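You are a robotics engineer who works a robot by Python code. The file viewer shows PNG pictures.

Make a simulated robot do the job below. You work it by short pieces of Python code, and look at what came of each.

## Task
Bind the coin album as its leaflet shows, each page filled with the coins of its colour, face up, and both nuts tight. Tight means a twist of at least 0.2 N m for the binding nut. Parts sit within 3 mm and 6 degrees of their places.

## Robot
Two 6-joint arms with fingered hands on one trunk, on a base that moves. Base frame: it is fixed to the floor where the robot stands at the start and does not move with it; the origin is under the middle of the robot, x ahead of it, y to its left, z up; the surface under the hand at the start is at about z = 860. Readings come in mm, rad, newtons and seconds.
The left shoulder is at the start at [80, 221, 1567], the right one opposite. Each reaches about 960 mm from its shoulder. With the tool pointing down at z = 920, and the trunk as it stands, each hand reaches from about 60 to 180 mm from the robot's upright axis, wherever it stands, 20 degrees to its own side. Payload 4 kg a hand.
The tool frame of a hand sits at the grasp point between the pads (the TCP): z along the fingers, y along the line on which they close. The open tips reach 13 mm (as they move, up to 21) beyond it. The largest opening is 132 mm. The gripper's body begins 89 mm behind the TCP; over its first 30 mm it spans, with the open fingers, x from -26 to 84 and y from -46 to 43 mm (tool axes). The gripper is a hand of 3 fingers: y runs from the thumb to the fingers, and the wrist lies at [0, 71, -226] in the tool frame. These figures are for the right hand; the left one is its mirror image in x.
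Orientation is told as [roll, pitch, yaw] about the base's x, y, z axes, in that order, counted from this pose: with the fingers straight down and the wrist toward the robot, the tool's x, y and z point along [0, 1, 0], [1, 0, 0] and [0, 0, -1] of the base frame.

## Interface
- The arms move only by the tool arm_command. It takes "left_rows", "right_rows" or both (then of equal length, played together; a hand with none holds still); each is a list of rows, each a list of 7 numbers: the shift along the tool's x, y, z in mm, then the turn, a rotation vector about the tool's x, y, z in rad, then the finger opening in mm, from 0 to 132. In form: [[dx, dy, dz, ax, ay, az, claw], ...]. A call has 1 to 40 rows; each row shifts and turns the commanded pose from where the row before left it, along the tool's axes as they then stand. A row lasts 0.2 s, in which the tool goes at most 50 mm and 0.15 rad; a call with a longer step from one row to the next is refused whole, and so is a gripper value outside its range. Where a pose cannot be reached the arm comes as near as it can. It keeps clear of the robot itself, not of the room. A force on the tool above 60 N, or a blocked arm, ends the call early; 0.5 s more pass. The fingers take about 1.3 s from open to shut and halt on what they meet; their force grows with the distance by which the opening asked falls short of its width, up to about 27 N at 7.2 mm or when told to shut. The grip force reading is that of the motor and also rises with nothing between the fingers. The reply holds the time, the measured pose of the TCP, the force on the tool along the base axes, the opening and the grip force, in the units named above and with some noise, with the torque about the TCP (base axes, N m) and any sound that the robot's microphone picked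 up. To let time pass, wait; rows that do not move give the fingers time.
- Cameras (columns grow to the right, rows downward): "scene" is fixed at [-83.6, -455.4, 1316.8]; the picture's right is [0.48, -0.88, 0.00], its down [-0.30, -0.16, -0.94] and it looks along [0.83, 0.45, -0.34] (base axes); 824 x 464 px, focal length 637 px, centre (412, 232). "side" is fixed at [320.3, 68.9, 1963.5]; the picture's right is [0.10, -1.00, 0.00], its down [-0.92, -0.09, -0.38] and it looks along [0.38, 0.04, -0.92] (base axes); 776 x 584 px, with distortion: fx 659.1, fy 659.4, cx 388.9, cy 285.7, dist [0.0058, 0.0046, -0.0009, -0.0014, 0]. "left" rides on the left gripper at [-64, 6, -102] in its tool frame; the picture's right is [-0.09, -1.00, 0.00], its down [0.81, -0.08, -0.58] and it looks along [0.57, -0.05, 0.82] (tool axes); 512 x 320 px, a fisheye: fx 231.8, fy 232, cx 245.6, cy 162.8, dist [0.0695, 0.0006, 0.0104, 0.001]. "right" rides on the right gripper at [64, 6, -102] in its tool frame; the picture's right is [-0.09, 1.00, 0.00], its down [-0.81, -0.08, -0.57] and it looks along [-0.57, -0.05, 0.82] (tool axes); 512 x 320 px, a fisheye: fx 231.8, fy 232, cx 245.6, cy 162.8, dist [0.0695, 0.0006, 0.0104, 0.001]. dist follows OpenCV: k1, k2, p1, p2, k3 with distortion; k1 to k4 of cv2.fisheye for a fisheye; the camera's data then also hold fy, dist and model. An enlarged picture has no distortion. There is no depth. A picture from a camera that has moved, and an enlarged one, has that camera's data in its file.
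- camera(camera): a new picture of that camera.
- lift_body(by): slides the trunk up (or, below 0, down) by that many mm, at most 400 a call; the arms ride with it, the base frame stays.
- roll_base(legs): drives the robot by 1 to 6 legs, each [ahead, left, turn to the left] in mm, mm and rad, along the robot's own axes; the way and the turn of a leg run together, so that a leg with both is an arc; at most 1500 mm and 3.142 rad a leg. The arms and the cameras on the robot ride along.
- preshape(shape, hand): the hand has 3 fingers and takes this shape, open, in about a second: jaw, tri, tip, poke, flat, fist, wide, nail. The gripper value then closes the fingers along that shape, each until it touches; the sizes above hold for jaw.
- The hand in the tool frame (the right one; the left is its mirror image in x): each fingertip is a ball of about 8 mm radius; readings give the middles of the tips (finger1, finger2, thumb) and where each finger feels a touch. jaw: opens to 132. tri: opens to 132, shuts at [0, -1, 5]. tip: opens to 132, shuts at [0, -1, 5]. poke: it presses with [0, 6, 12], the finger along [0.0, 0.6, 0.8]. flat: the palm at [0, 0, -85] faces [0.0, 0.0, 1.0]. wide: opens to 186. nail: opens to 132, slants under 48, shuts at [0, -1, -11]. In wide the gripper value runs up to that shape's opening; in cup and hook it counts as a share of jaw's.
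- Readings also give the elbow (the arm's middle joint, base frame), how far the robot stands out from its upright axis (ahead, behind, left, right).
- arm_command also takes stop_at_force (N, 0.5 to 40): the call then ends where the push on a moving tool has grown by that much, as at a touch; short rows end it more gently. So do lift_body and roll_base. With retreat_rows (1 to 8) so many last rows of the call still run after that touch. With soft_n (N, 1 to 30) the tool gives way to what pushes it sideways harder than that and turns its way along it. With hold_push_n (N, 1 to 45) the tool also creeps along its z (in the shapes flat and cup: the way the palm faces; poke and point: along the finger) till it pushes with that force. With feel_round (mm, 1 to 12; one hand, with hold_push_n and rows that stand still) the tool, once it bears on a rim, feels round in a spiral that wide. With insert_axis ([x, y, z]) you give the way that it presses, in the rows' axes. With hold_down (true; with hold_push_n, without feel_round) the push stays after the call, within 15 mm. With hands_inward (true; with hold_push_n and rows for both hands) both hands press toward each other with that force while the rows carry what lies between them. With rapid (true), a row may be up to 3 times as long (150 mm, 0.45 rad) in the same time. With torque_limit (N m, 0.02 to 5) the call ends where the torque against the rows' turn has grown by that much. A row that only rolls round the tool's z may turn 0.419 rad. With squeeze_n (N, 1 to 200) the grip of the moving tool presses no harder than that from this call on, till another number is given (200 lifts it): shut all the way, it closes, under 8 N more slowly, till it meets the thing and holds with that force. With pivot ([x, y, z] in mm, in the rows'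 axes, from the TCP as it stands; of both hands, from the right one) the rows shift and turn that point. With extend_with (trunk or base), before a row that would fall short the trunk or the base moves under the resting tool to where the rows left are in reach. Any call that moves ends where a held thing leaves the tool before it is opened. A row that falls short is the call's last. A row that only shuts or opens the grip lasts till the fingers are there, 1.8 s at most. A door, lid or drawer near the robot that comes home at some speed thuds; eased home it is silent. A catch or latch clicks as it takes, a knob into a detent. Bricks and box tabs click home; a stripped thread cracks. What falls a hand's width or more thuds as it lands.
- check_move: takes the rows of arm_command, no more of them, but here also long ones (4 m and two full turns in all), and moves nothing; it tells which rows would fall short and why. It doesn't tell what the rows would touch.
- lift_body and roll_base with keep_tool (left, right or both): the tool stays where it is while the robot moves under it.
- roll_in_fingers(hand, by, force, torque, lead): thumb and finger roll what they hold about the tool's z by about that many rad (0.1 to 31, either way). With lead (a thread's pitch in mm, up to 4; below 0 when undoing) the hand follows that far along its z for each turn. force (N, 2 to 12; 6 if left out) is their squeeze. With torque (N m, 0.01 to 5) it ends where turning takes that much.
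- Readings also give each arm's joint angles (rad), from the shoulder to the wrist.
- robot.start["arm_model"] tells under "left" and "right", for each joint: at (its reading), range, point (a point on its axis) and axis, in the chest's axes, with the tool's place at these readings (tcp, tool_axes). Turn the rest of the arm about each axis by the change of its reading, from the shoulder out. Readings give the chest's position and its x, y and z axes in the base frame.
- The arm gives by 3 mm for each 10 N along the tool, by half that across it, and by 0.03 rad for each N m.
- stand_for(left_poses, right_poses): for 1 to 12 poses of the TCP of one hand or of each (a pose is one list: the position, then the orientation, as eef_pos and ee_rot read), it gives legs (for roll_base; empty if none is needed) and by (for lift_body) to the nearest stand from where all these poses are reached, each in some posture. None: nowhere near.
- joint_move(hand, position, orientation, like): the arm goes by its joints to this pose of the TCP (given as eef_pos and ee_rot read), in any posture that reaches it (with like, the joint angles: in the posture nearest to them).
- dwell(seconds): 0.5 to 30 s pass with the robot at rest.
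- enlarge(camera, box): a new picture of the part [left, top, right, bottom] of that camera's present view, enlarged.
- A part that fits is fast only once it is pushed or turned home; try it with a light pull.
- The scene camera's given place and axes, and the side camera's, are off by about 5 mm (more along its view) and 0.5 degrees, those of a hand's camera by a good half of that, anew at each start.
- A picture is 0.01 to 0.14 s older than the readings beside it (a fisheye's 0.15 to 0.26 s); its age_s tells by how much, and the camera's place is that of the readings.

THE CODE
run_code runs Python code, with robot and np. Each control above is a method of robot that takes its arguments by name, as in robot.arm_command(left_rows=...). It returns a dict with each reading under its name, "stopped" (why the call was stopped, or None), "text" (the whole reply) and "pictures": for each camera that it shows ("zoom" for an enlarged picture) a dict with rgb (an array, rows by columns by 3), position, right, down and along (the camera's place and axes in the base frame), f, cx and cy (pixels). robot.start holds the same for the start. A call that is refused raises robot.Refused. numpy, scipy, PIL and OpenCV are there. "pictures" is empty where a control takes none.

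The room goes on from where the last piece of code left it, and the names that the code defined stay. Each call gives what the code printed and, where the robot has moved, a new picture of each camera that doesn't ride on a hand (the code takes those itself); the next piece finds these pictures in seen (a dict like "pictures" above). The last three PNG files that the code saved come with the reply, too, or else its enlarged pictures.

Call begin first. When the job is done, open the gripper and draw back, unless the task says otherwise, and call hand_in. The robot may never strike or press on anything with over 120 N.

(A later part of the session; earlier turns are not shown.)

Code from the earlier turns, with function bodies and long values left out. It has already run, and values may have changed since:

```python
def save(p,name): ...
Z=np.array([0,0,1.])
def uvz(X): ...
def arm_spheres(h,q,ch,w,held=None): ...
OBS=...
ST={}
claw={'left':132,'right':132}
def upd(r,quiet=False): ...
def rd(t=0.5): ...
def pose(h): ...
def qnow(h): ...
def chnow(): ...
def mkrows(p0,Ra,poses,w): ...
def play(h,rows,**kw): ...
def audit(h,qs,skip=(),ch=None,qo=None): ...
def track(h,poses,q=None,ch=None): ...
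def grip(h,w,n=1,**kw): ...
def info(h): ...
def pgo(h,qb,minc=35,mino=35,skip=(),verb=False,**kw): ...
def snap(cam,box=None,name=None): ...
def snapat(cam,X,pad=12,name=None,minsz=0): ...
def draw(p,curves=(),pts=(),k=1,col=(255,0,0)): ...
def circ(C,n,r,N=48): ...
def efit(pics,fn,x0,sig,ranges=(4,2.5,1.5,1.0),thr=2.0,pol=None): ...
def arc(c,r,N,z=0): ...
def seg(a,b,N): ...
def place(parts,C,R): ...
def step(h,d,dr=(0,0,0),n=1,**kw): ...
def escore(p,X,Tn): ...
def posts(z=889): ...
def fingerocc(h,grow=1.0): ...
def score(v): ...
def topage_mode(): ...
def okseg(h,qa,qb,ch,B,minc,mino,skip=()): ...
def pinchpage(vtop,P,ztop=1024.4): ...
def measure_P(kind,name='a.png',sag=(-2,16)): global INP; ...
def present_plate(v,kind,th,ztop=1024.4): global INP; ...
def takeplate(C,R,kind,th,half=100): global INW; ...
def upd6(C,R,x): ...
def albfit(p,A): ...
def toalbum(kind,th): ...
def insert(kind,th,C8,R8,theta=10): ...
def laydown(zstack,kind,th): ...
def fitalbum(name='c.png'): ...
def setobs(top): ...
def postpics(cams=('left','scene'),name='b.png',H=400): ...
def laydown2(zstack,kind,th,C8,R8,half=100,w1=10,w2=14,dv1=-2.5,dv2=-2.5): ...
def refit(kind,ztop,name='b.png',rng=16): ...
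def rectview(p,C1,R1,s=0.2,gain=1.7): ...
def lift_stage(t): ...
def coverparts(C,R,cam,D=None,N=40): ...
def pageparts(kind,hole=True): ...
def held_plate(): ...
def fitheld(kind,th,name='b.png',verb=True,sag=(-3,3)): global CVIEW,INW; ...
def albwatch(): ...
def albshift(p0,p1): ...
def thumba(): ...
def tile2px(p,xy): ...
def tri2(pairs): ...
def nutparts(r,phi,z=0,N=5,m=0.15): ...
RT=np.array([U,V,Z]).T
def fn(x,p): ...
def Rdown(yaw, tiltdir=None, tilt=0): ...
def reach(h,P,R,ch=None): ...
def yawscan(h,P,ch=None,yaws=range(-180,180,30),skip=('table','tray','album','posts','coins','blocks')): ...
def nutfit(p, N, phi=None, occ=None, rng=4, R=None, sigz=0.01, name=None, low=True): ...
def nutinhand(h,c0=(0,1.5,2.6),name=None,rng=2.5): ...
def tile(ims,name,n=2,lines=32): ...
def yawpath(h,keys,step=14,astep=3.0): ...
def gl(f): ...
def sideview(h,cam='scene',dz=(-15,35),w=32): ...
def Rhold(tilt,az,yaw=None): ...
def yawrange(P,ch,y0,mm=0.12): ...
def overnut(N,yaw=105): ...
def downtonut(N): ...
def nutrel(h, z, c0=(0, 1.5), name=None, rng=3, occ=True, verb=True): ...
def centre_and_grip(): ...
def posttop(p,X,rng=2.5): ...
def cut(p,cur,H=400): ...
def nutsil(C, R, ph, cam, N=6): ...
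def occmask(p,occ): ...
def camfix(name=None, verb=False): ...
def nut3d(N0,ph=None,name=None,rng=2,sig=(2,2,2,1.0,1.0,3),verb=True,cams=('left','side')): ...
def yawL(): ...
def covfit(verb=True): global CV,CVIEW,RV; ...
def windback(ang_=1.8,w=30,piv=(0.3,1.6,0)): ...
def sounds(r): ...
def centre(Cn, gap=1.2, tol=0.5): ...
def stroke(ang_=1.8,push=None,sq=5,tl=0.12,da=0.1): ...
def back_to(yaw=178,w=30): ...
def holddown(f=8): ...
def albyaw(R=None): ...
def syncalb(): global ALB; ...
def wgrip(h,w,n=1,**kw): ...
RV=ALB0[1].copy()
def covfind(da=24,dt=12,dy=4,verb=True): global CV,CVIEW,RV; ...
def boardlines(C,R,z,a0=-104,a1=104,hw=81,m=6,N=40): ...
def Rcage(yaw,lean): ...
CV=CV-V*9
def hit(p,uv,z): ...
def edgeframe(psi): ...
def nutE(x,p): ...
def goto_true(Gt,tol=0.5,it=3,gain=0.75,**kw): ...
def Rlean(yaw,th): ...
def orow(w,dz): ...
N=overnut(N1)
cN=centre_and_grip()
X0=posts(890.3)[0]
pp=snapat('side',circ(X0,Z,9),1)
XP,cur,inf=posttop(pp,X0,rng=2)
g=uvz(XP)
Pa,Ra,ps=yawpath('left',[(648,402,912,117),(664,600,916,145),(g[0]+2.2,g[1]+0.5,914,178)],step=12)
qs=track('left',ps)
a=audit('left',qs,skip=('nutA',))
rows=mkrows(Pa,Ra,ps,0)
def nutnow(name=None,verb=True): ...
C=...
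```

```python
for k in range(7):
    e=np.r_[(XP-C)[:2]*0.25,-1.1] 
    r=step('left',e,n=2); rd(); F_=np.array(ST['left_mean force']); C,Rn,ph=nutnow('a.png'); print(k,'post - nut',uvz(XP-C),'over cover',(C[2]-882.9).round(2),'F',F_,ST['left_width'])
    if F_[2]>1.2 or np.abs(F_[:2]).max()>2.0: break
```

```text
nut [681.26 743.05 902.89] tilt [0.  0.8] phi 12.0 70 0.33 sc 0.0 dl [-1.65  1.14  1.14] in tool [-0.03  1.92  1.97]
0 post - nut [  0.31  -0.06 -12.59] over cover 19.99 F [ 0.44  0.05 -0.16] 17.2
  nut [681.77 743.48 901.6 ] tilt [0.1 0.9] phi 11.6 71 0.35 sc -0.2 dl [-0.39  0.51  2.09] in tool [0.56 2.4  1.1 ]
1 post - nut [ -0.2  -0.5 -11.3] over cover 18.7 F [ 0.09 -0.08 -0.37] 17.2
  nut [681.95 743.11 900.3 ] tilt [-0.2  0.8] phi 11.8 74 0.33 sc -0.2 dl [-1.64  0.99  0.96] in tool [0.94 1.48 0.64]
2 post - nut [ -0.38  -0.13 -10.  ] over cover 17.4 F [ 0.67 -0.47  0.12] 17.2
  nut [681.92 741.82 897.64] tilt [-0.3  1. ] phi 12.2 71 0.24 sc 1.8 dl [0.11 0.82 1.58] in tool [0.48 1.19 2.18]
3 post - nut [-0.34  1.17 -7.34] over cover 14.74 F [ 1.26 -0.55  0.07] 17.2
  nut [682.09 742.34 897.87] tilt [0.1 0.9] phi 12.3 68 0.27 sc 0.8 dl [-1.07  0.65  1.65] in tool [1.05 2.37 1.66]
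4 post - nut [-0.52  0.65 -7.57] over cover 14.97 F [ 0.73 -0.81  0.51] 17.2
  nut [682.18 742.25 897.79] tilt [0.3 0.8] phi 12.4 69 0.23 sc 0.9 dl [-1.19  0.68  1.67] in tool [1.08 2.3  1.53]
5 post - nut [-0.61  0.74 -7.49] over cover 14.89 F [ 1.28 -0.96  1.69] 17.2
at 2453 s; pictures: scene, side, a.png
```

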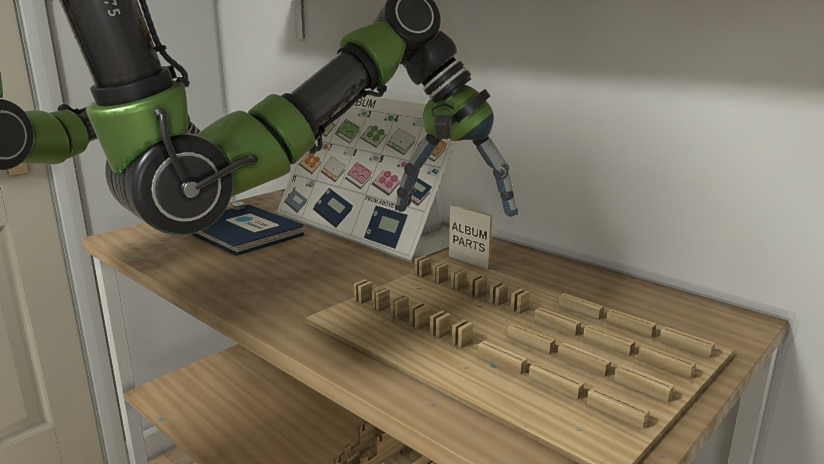

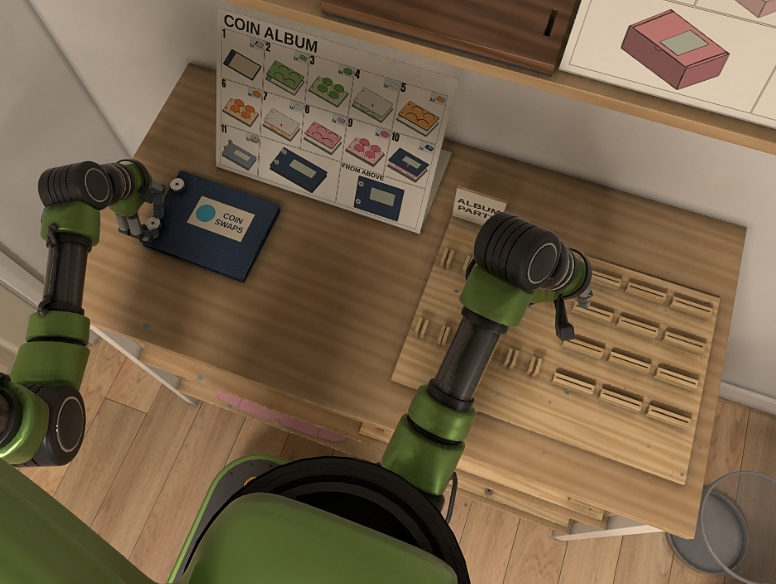

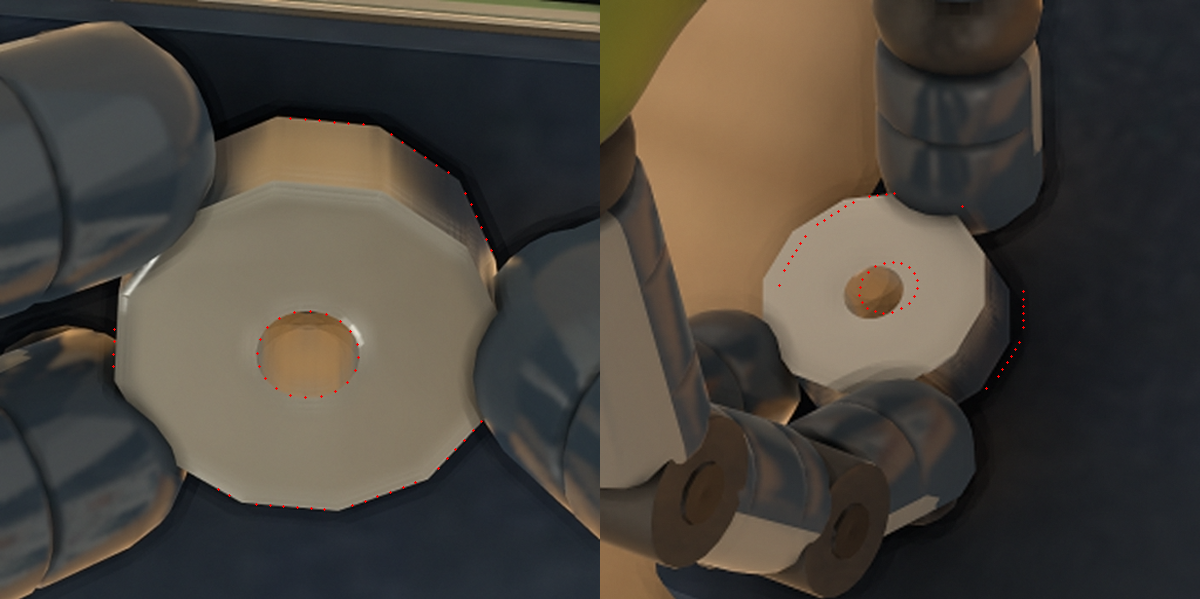

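```python
r=step('left',np.array([0.55,-0.4,0]),n=1); rd(); print(ST['left_mean force'])
t0_=np.array(ST['left_wrist_torque']); y0=yawL()
r=upd(robot.arm_command(left_rows=[[0,0,0,0,0,0.1,0]]*15,pivot=[0.7,2.0,0],torque_limit=0.12,hold_push_n=2)); rd()
print(y0,yawL(),r['stopped'],sounds(r),t0_,ST['left_wrist_torque'],ST['left_mean force']); info('left')
covfit(); syncalb()
grip('left',30); rd()
C,Rn,ph=nutnow('a.png'); print('over cover',C[2]-882.9, 'hole',uvz(posts()[0]))
```

```text
[0.19, 0.98, 2.24]
177.9940420688762 91.99307701973963 None ["left joints allow a turn about the tool's z of: [0.175, -1.745]"] [ 0.04 -0.02 -0.02] [-0.02, 0.02, 0.02] [-0.13, 0.96, 2.67]
left uvz [680.69 741.3  899.4 ] z [ 0.  0. -1.] y [-0.03  1.    0.  ] q [ 0.45  0.21  1.4   0.66 -1.86  1.27] w 17.7 gf 5.3 F [-0.13, 0.96, 2.67] [('left_touch', [[-7.8, 12.1, 5.4], [9.4, 10.9, 5.6], [-0.9, -11.1, 4.2]])]
  cover [722.41 653.11] yaw -1.7 248 0.23
  nut [679.76 742.79 895.68] tilt [0.9 0.1] phi 22.0 100 0.39 sc 2.4 dl [-0.31 -0.18  1.95] in tool [2.29 1.2  1.78]
over cover 12.775654646271505 hole [680.02 741.7  889.  ]
at 2460 s; pictures: scene, side, a.png
```

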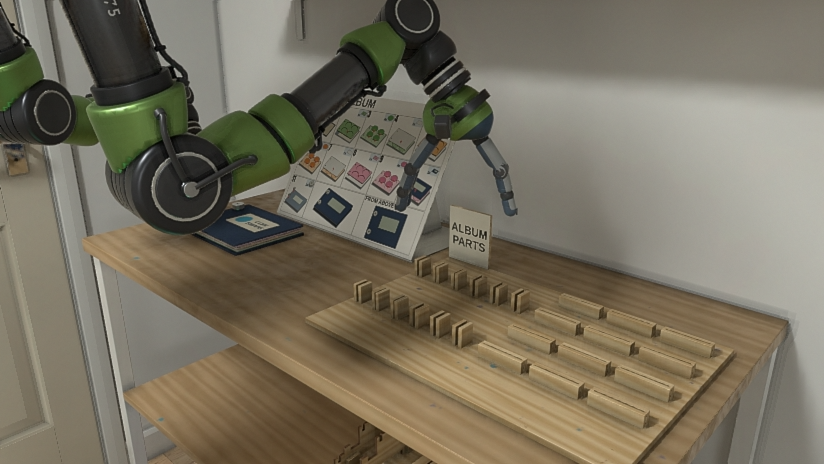

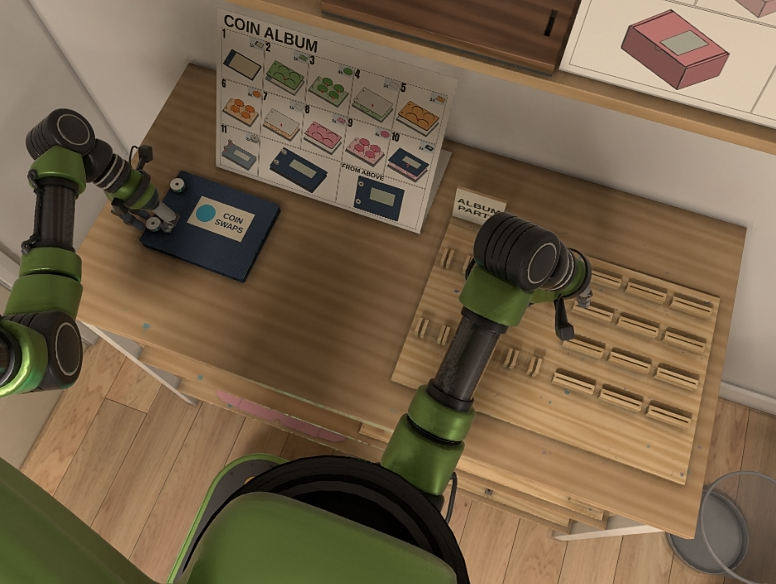

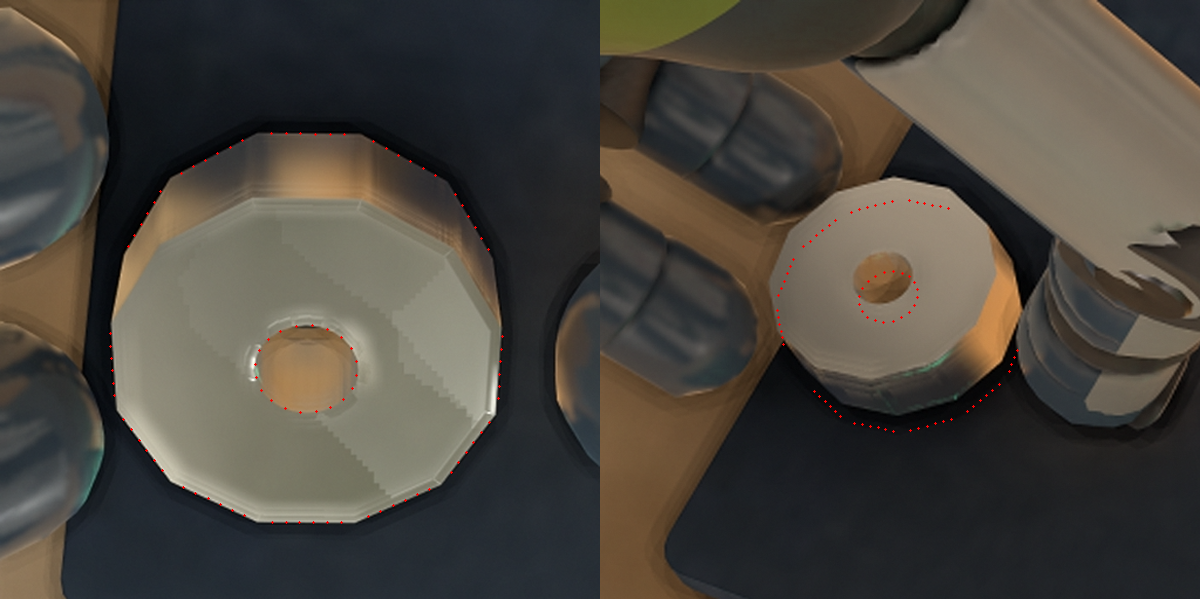

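```python
r=step('left',Z*2,n=1); rd()
windback(np.radians(178-yawL()),32,piv=(0.7,2.0,0)); claw['left']=32; info('left')
RCG=Rcage(180,13); PCG=CV+RV@np.array([76,0,0]); PCG[2]=874.0
qa=reach('right',PCG+Z*75,RCG)[0]; print(qa)
pgo('right',qa,minc=25,verb=True); rd(); info('right')
wgrip('right',182,2); rd()
P,R=pose('right'); r=step('right',PCG+Z*22-P,n=6,stop_at_force=4); rd(); info('right')
P,R=pose('right'); r=step('right',(PCG-P)*np.array([0.7,0.7,1]),n=5,stop_at_force=3); rd(); info('right')
def rfix(name=None):
    p=snap('right',[60,60,440,300]); P,R=p['P'],p['R']; ft=np.array(ST['right_fingertips'])
    occ=np.vstack([np.c_[P+(t+np.outer(np.linspace(0,1,6),np.array([t[0],t[1]*0.45,-70])-t))@R.T,np.full(6,15)] for t in ft]+[arm_spheres('left',qnow('left'),chnow(),ST['left_width'],None)])
    occmask(p,occ); parts=coverparts(CV,RV,p['position'],N=60); parts=parts[1:]
    fn=lambda x,p: place(parts,*upd6(CV,RV,x))
    best=max((escore(p,*fn([a,t,0,0,0,0],p)),a,t) for a in np.arange(-6,6.1,1) for t in np.arange(-5,5.1,1))
    x,inf=efit([p],fn,np.array([best[1],best[2],0,0,0,0.]),[3,3,2,0.1,0.1,2],ranges=(2.0,1.2,0.7),thr=1.0); C,Rc=upd6(CV,RV,x)
    if name: save(draw(p,[fn(x,p)[0]],k=1.5),name)
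    return C,Rc,x,inf,p
C_,R_,x,inf,p=rfix('a.png'); P,R=pose('right'); print(x,inf['inl'],'TCP in cover',R_.T@(P-C_))
save(snapat('scene',circ(posts(890)[0],Z,30),2),'b.png')
```

```text
left uvz [680.77 744.21 901.8 ] z [ 0.01  0.   -1.  ] y [-1.    0.03 -0.01] q [ 0.38 -0.03  1.69  0.3  -1.01  2.66] w 30.3 gf 0.0 F [0.03, 0.47, -0.11] []
[-0.75  0.41  1.24  2.75  1.02  0.95]
jgo right 21 {'room': (27.5, 'pages', 14), 'other': (85.4, (5, 5)), 'body': 75.8, 'margin': 0.11, 'minJ6': 1.02}
right uvz [722.64 575.11 947.1 ] z [ 0.    0.22 -0.98] y [-1.    0.03  0.  ] q [-0.74  0.4   1.24  2.75  1.02  0.95] w 130.7 gf 0.1 F [-0.22, 0.27, -0.01] []
right uvz [721.54 577.41 896.  ] z [ 0.    0.22 -0.98] y [-1.    0.03  0.  ] q [-0.75  0.42  1.06  2.7   0.87  1.04] w 183.6 gf 0.1 F [0.04, -0.11, -0.28] []
right uvz [720.89 576.32 873.9 ] z [ 0.    0.22 -0.98] y [-1.    0.03  0.  ] q [-0.75  0.44  0.97  2.67  0.81  1.08] w 183.6 gf 0.1 F [-0.01, -0.03, -0.21] []
[-3.37  0.25 -0.42 -0.06 -0.12 -0.05] 226 TCP in cover [80.16  0.54 -8.7 ]
at 2477 s; pictures: scene, side, a.png, b.png
```

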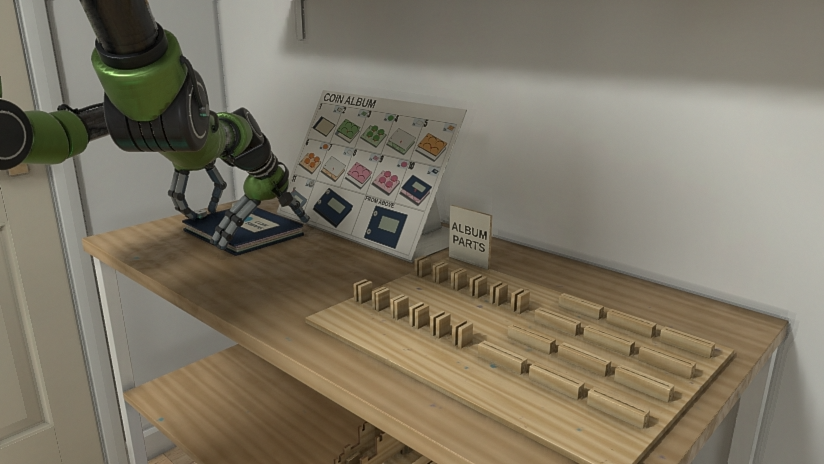

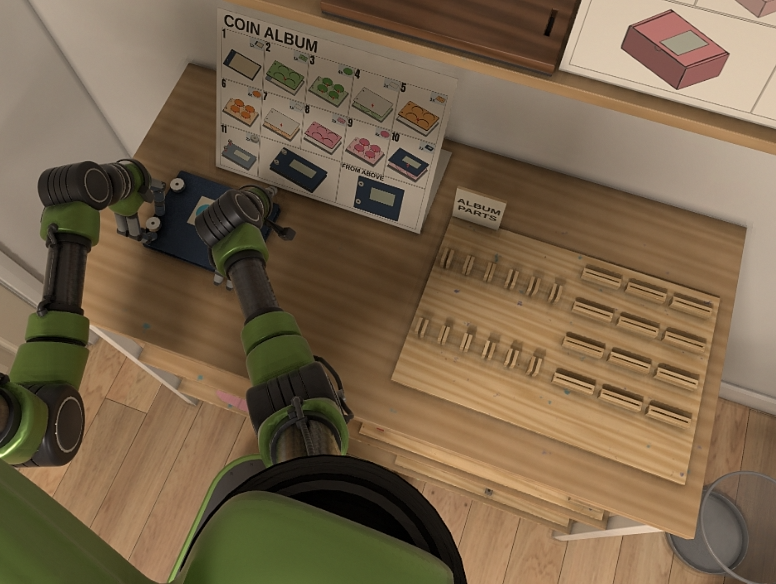

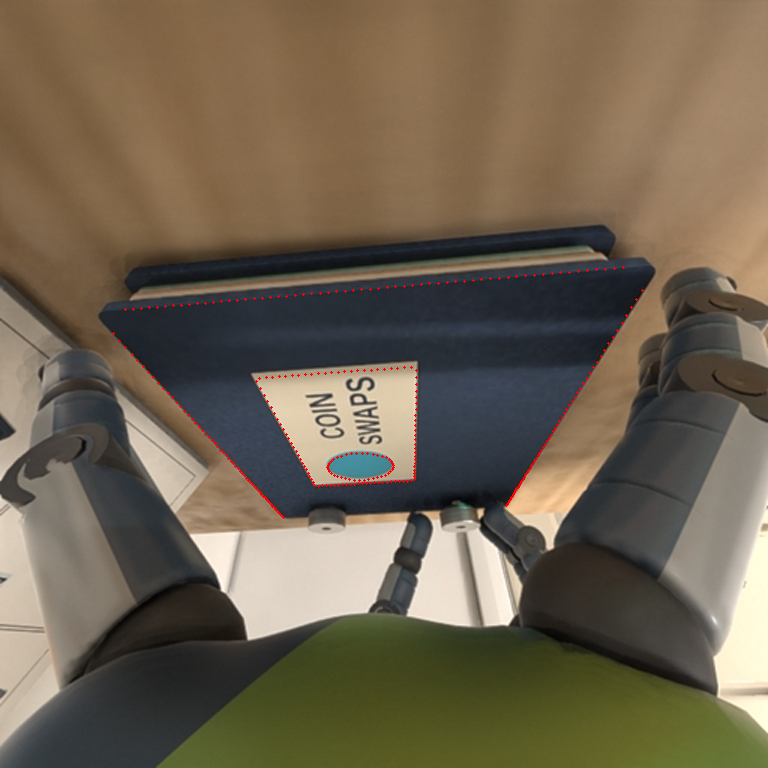

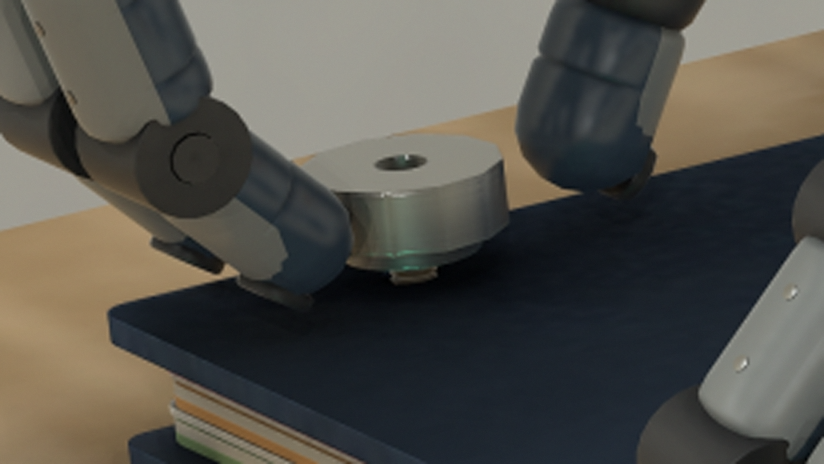

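```python
wgrip('right',171,2); rd(); info('right')
def nuth(i=0,h0=15,name=None,cam='scene'):
    hc=CV+RV@np.array([-88,(-45,45)[i],0])
    p=snapat(cam,np.vstack([circ(hc,Z,42),circ(hc+Z*18,Z,30)]),0); occ=np.vstack([fingerocc('left',0.8),fingerocc('right',3)]); occmask(p,occ)
    if cam=='scene': parts=[seg([-104,-75,0],[-104,0,0],50),seg([-98,-81,0],[-55,-81,0],30)]
    else: parts=[seg([-104,-75,0],[-104,75,0],80),seg([-98,-81,0],[-30,-81,0],30),seg([-98,81,0],[-30,81,0],30)]
    fn=lambda x,p: place(parts,CV+RV@np.array([x[0],x[1],0]),RV)
    best=max((escore(p,*fn([a,t],p)),a,t) for a in np.arange(-5,5.1,0.7) for t in np.arange(-4,4.1,0.7))
    xc,inf0=efit([p],fn,np.array(best[1:]),[3,3],ranges=(1.2,0.8,0.5),thr=1.0); hc=hc+RV@np.array([*xc,0])
    d=hc-p['position']; lat=np.cross(Z,d); lat/=np.linalg.norm(lat)
    f2=lambda x,p: place([arc((0,0),12.6,48,-0.2),arc((0,0),3.3,16,0)],hc+Z*x[0]+lat*x[1],RT)
    best=max((escore(p,*f2([z,l],p)),z,l) for z in np.arange(h0-3,h0+3.1,0.3) for l in np.arange(-1.5,1.6,0.5))
    x,inf=efit([p],f2,np.array(best[1:]),[2,1],ranges=(0.6,0.4),thr=0.7)
    if name: save(draw(p,[fn(xc,p)[0],f2(x,p)[0]],k=1.3),name)
    return round(float(x[0]),2),round(float(x[1]),2),xc.round(1),inf0['inl'],inf['inl']
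print(nuth(0,15,'a.png')); print(nuth(0,15,'b.png','right'),nuth(1,13,'c.png','right'))
```

```text
right uvz [720.79 576.29 874.  ] z [ 0.    0.22 -0.98] y [-1.    0.03  0.  ] q [-0.75  0.44  0.97  2.67  0.81  1.08] w 170.2 gf 0.1 F [-0.15, 0.37, 0.0] []
(17.72, -3.08, array([ 3.3, -4.9]), 37, 40)
(15.57, -1.24, array([-0.6, -0.5]), 43, 53) (12.41, -0.87, array([ 0.1, -0.1]), 48, 52)
at 2479 s; pictures: scene, side, a.png, b.png, c.png
```

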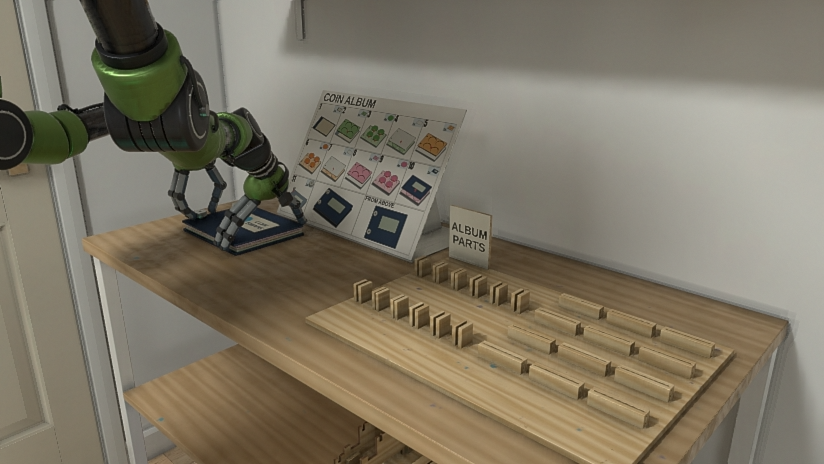

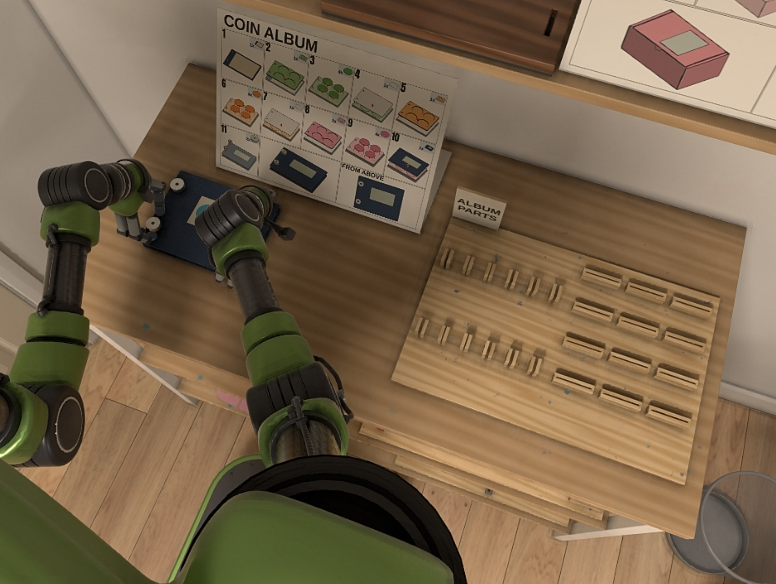

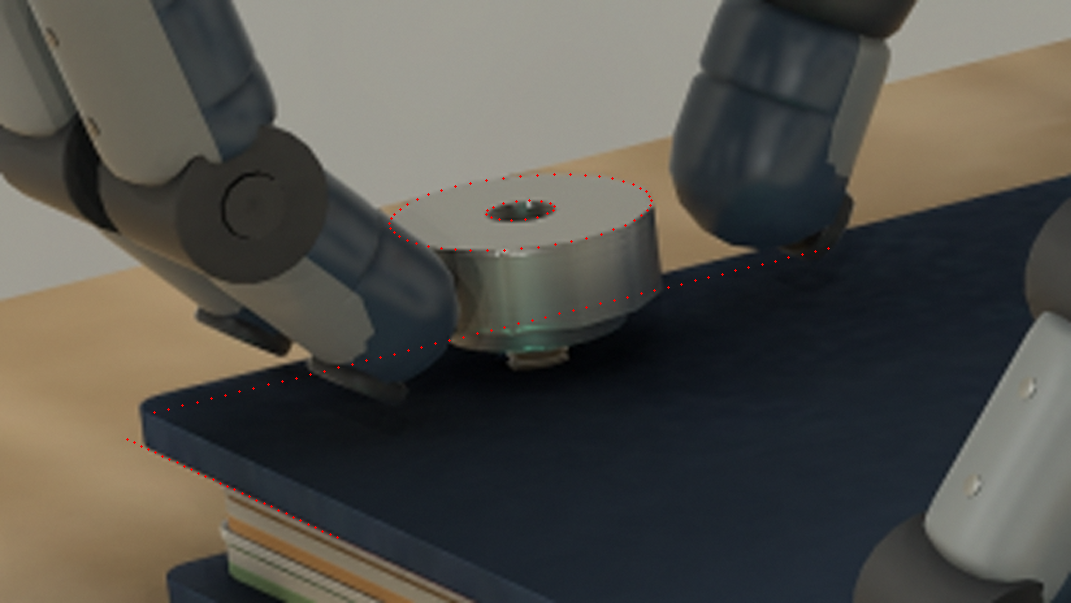

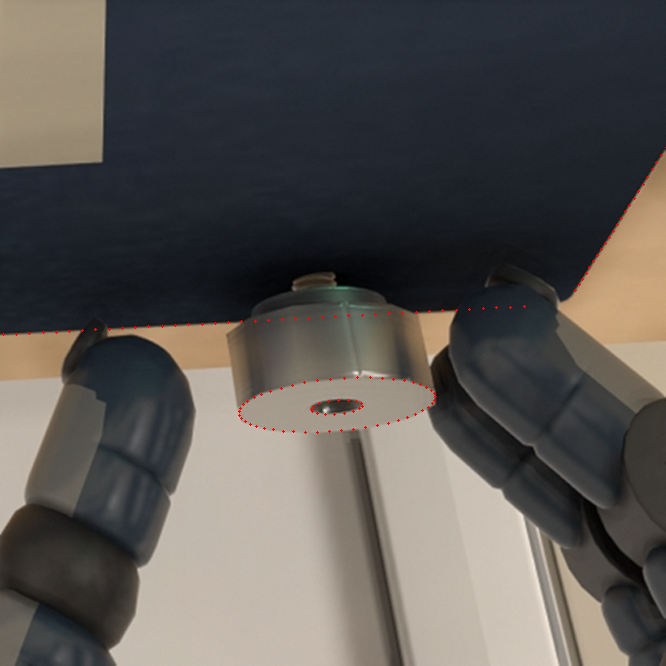

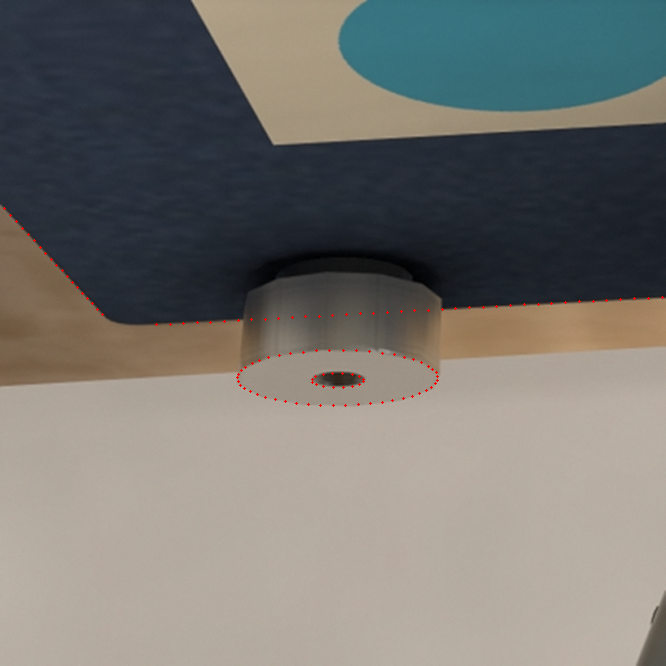

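```python
PIV=np.array([0.5,1.9,0])
def tcp_over_cover():
    dl=camfix(); return (pose('left')[0]-dl)[2]-882.9
def centre2(h,gap,tol=0.55,it=3,verb=False):
    for k in range(it):
        zt=tcp_over_cover(); c,ph=nutrel('left',zt-h,c0=(0.3,1.5),verb=False,rng=3.5)
        e=np.array([c[0]-0.3,c[1]-1.6,0]); dz=14.7+gap-zt
        if verb: print('   c',c.round(1),'zt',round(zt,1),'phi',np.degrees(ph).round(0))
        if np.abs(e).max()<tol and abs(dz)<0.6: break
        step('left',pose('left')[1]@e*0.7+Z*dz*0.8,n=2); rd()
    return c,np.degrees(ph),zt
def touches(r): 
    t=r.get('left_touch') or ST.get('left_touch'); return t
def nstroke(h,gap,y0=178,y1=92,sq=5,push=2,tl=0.1,da=0.1,touch=False,wind=True):
    c,ph,zt=centre2(h,gap)
    if touch:
        upd(robot.arm_command(left_rows=[[0,0,0,0,0,0,claw['left']]]*3,hold_push_n=push))
        r=upd(robot.arm_command(left_rows=[[0,0,0,0,0,0,0]]*3,squeeze_n=sq,hold_push_n=push)); claw['left']=0
    else: r=grip('left',0,n=1,squeeze_n=sq)
    rd(); w0=ST['left_width']; T0=ST['left_wrist_torque'][2]; F0=ST['left_mean force']; ya=yawL(); tc=ST.get('left_touch')
    if not 13<w0<21: print('bad grip',w0,tc); return 'bad'
    n=int(round(np.radians((ya-y1)%360)/da))
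    r=upd(robot.arm_command(left_rows=[[0,0,0,0,0,da,0]]*n,pivot=list(PIV),torque_limit=tl,hold_push_n=push)); Tr=r['left_wrist_torque'][2]; rd()
    w1=ST['left_width']; print(f' c {c[:2].round(1)} phi {ph:.0f} zt {zt:.1f} | {ya:.0f}->{yawL():.0f} w {w0},{w1} Tz {T0},{Tr},{ST["left_wrist_torque"][2]} F {F0} {ST["left_mean force"]}',[t and t[2] for t in (r.get('left_touch') or [])],(r['stopped'] or '')[:110],sounds(r)[:-1])
    if r['stopped']: return 'stopped'
    if w1<12: return 'bad'
    if wind:
        grip('left',31); step('left',Z*1.2,n=1); windback(np.radians((y0-yawL())%360),31,piv=PIV); claw['left']=31
    return 'ok'
h=15.57
for k in range(4):
    s=nstroke(h,min(max(h-13.8,0.6),1.6))
    if s!='ok': break
    g=nuth(0,h,None,'right'); print(k,s,g); h=g[0] if abs(g[0]-h)<0.9 else h-0.24
nuth(0,h,'a.png','right')
```

```text
c [0.6 0.9] phi 19 zt 15.7 | 178->92 w 15.9,15.4 Tz -0.04,0.05,0.05 F [-0.02, 0.25, 0.51] [-0.37, -0.49, 0.97] [5.5, 6.1, 3.9]  []
0 ok (15.35, -1.2, array([-0.7, -0.4]), 42, 51)
 c [0.5 2.1] phi 10 zt 16.8 | 178->92 w 16.6,17.8 Tz -0.02,0.04,0.02 F [-0.92, -0.1, 0.12] [0.05, -0.33, 2.39] [5.1, 5.4, 4.0]  []
1 ok (15.12, -1.22, array([-0.3, -0.2]), 41, 47)
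 c [0.9 1.4] phi 16 zt 16.0 | 178->92 w 18.1,18.1 Tz 0.03,0.02,0.01 F [0.62, 0.51, 0.0] [0.53, 2.95, 1.2] [4.9, 4.1, 2.7]  []
2 ok (14.91, -1.28, array([-0. , -0.3]), 32, 52)
 c [-0.1  1.3] phi 16 zt 15.6 | 178->92 w 15.6,15.7 Tz 0.03,0.01,0.03 F [-0.16, -0.65, 0.1] [1.91, 1.02, 1.17] [5.2, 6.0, 4.1]  []
3 ok (14.64, -1.17, array([-0.1, -0.6]), 40, 50)
at 2528 s; pictures: scene, side, a.png
```

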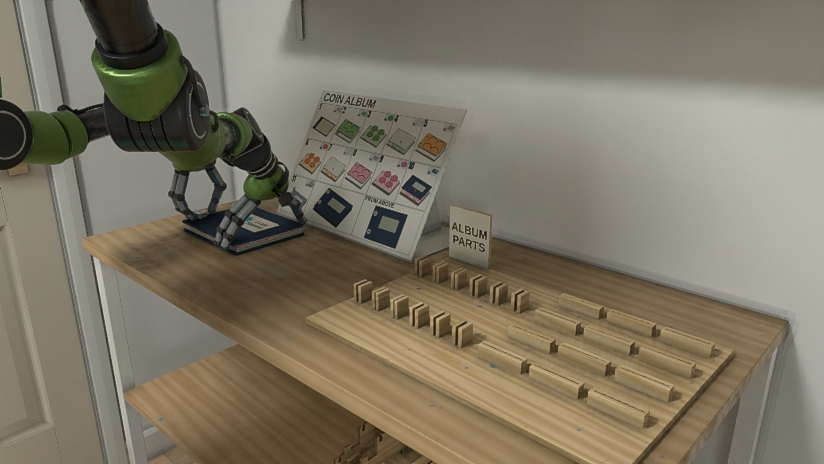

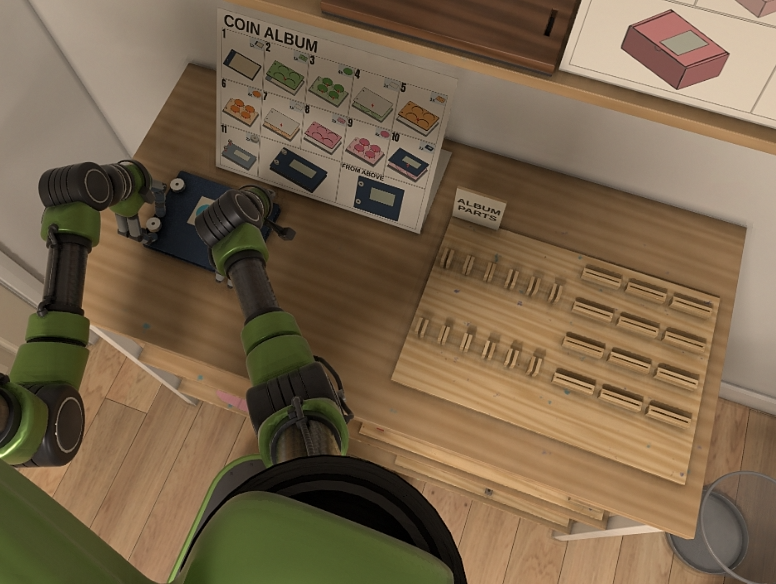

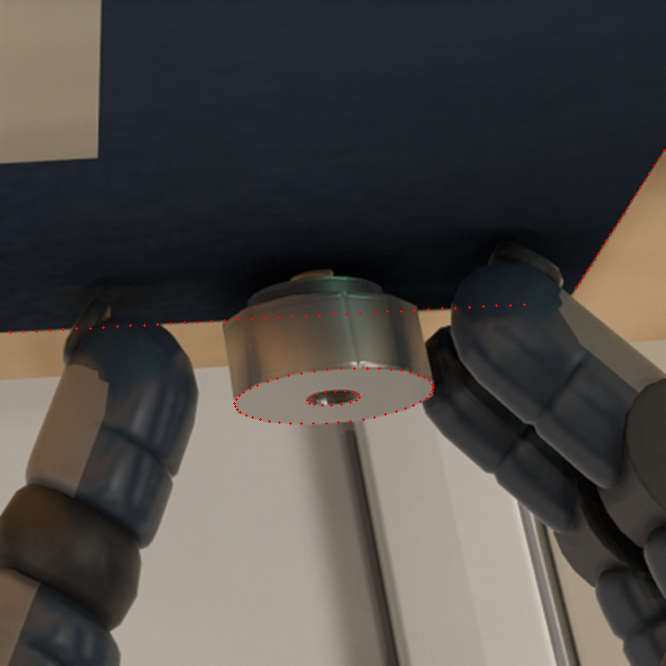

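```python
for k in range(5):
    s=nstroke(h,min(max(h-13.8,0.5),1.6),touch=h<14.0)
    if s!='ok': break
    g=nuth(0,h,None,'right'); print(k,s,g); h=g[0] if abs(g[0]-h)<0.9 else h-0.24
    if np.abs(g[2]).max()>3: break
nuth(0,h,'a.png','right'); print(nuth(1,12.4,None,'right')); info('right')
```

```text
c [-0.1  1.8] phi 20 zt 15.2 | 178->92 w 16.2,12.2 Tz 0.01,-0.02,0.02 F [-0.48, 0.48, -0.2] [-1.53, -0.54, 3.3] [None, 4.6, 2.4]  []
0 ok (14.37, -1.15, array([-0.2, -0.3]), 35, 53)
 c [0.1 1.4] phi 17 zt 15.5 | 178->92 w 14.2,14.6 Tz 0.0,0.07,0.06 F [0.71, -0.38, -0.18] [-0.29, -0.88, 2.33] [4.8, 6.4, 4.7]  []
1 ok (14.15, -1.24, array([-0.4, -0.6]), 40, 53)
 c [0.5 1.1] phi 11 zt 15.8 | 178->92 w 14.7,14.1 Tz 0.0,0.03,0.0 F [0.94, -0.45, 0.41] [1.16, -3.14, 2.85] [4.8, 5.9, 4.9]  []
2 ok (13.87, -1.13, array([-0.6, -1.8]), 40, 51)
 c [0.3 1.4] phi 24 zt 14.4 | 178->92 w 14.7,11.5 Tz -0.02,-0.03,0.03 F [0.2, -0.87, 3.99] [-1.51, -1.48, 1.48] [4.2, 4.5, 3.0]  []
(12.36, 0.01, array([-1.1, -1.8]), 50, 51)
right uvz [720.74 576.07 874.1 ] z [ 0.    0.22 -0.98] y [-1.    0.03  0.  ] q [-0.75  0.44  0.97  2.67  0.81  1.08] w 170.2 gf 0.1 F [0.04, 0.21, -0.15] []
at 2576 s; pictures: scene, side, a.png
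```

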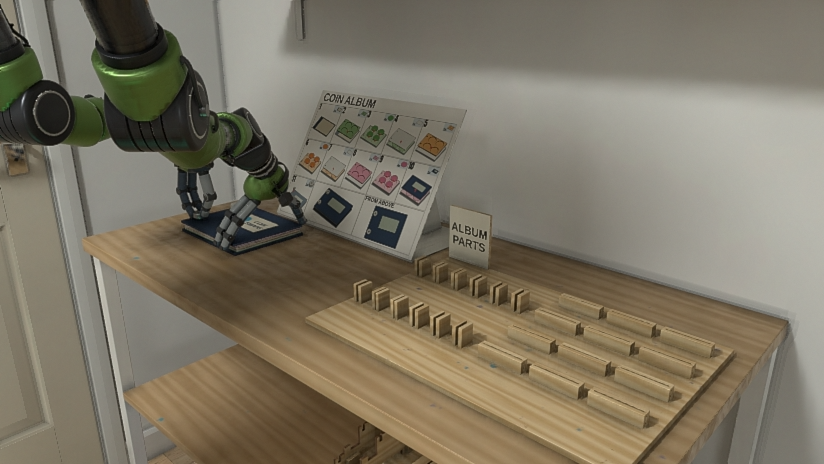

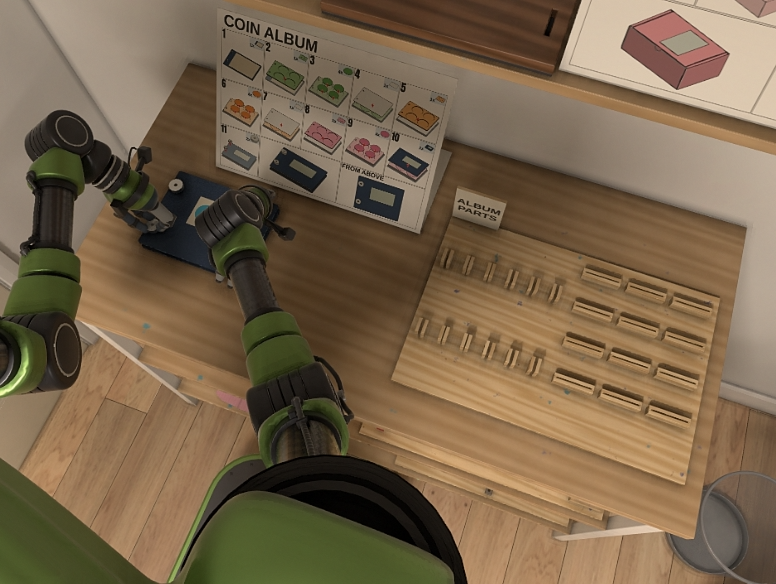

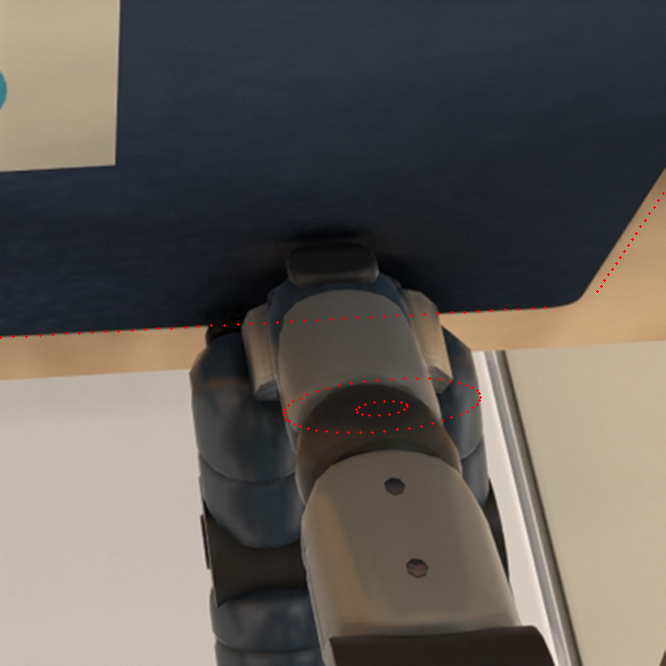

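```python
rd(); info('left'); print(ST['left_fingertips'])
save(snap('left',[190,110,310,230]),'a.png'); save(sideview('left','scene',dz=(-20,20),w=25),'b.png')
grip('left',31); step('left',Z*1.2,n=1); windback(np.radians((178-yawL())%360),31,piv=PIV); claw['left']=31
print(nuth(0,h,'c.png','right'))
```

```text
left uvz [680.4  742.05 898.7 ] z [ 0.   -0.01 -1.  ] y [-0.04  1.   -0.01] q [ 0.46  0.21  1.4   0.67 -1.86  1.26] w 10.5 gf 5.2 F [-1.53, -1.73, 1.62] [('left_touch', [[-8.6, 8.8, 4.8], [9.7, 10.4, 5.0], [0.2, -10.5, 4.5]])]
[[-12.3, 11.1, 5.1], [12.2, 13.6, 5.5], [0.1, -13.9, 3.7]]
(13.59, -0.29, array([-1.6, -1.9]), 33, 48)
at 2581 s; pictures: scene, side, a.png, b.png, c.png
```

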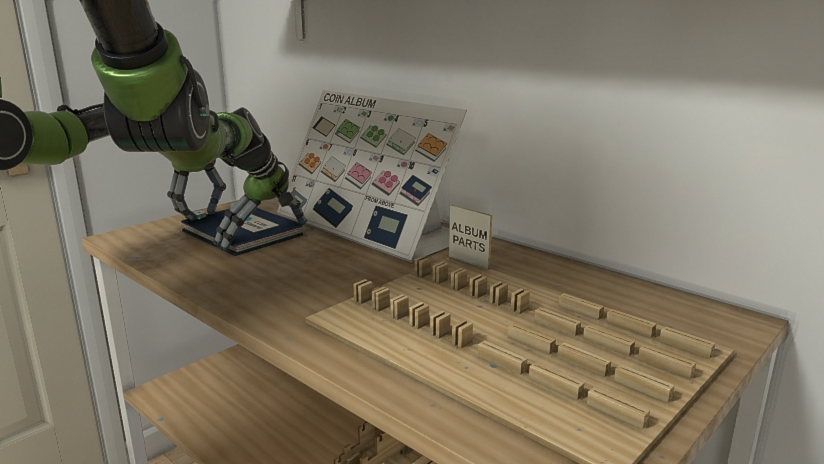

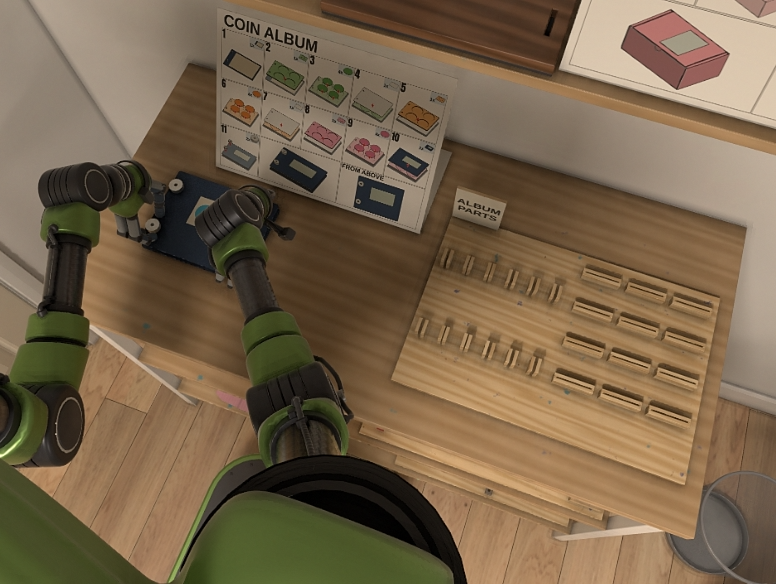

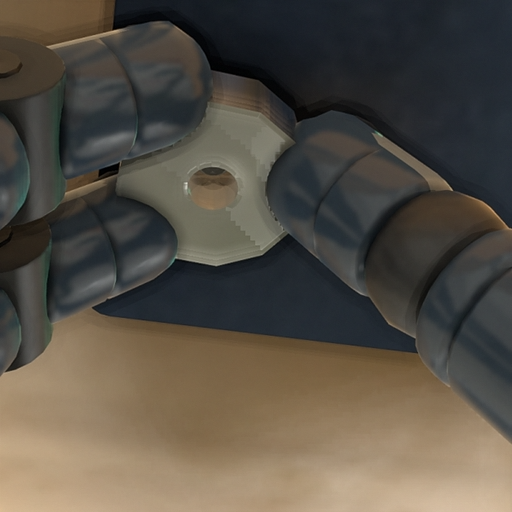

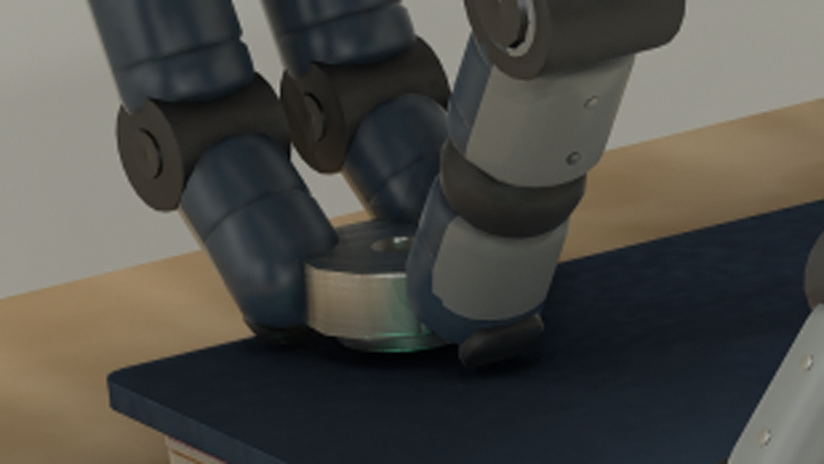

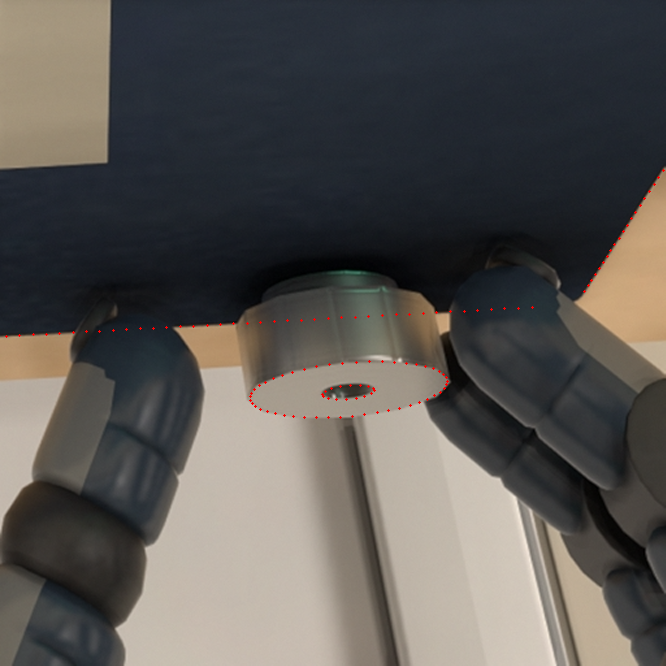

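```python
def recov():
    global CV
    g=nuth(0,h,None,'right'); g1=nuth(1,12.4,None,'right'); return g,g1
covfit(); syncalb()
def nstroke(h,gap,y0=178,y1=92,sq=8,wc=15,push=2,tl=0.1,da=0.1,touch=True,wind=True):
    c,ph,zt=centre2(h,gap)
    if touch:
        upd(robot.arm_command(left_rows=[[0,0,0,0,0,0,claw['left']]]*3,hold_push_n=push))
        r=upd(robot.arm_command(left_rows=[[0,0,0,0,0,0,wc]]*3,squeeze_n=sq,hold_push_n=push)); claw['left']=wc
    else: r=grip('left',wc,n=1,squeeze_n=sq)
    rd(); w0=ST['left_width']; g0=ST['left_gripper_force']; T0=ST['left_wrist_torque'][2]; F0=ST['left_mean force']; ya=yawL(); tc=ST.get('left_touch')
    n=int(round(np.radians((ya-y1)%360)/da))
    r=upd(robot.arm_command(left_rows=[[0,0,0,0,0,da,wc]]*n,pivot=list(PIV),torque_limit=tl,hold_push_n=push)); Tr=r['left_wrist_torque'][2]; rd()
    w1=ST['left_width']; print(f' c {c[:2].round(1)} phi {ph:.0f} zt {zt:.1f} | {ya:.0f}->{yawL():.0f} w {w0},{w1} gf {g0},{ST["left_gripper_force"]} Tz {T0},{Tr},{ST["left_wrist_torque"][2]} F {F0} {ST["left_mean force"]}',[t and t[2] for t in (r.get('left_touch') or [])],(r['stopped'] or '')[:110],sounds(r)[:-1])
    if r['stopped']: return 'stopped'
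    if wind:
        grip('left',31); step('left',Z*1.2,n=1); windback(np.radians((y0-yawL())%360),31,piv=PIV); claw['left']=31
    return 'ok'
h=13.59
for k in range(3):
    s=nstroke(h,0.4)
    if s!='ok': break
    g=nuth(0,h,None,'right'); print(k,s,g); h=g[0] if abs(g[0]-h)<0.9 else h-0.24
    if np.abs(g[2]).max()>3: break
nuth(0,h,'a.png','right'); print(nuth(1,12.4,None,'right')); info('right')
```

```text
cover [721.28 654.6 ] yaw -1.41 43 0.07
 c [1.  1.4] phi 12 zt 15.8 | 178->92 w 14.3,14.0 gf 2.4,0.3 Tz 0.02,0.0,0.01 F [1.38, -0.93, 0.92] [-0.28, -0.13, 3.31] []  []
0 ok (13.25, -0.33, array([-3.3, -0.4]), 35, 48)
(12.19, -0.07, array([-2.6,  0.2]), 49, 51)
right uvz [720.37 577.11 874.2 ] z [ 0.    0.22 -0.98] y [-1.    0.03  0.  ] q [-0.75  0.44  0.97  2.67  0.81  1.08] w 169.2 gf 0.0 F [0.47, -0.36, -0.11] []
at 2596 s; pictures: scene, side, a.png
```

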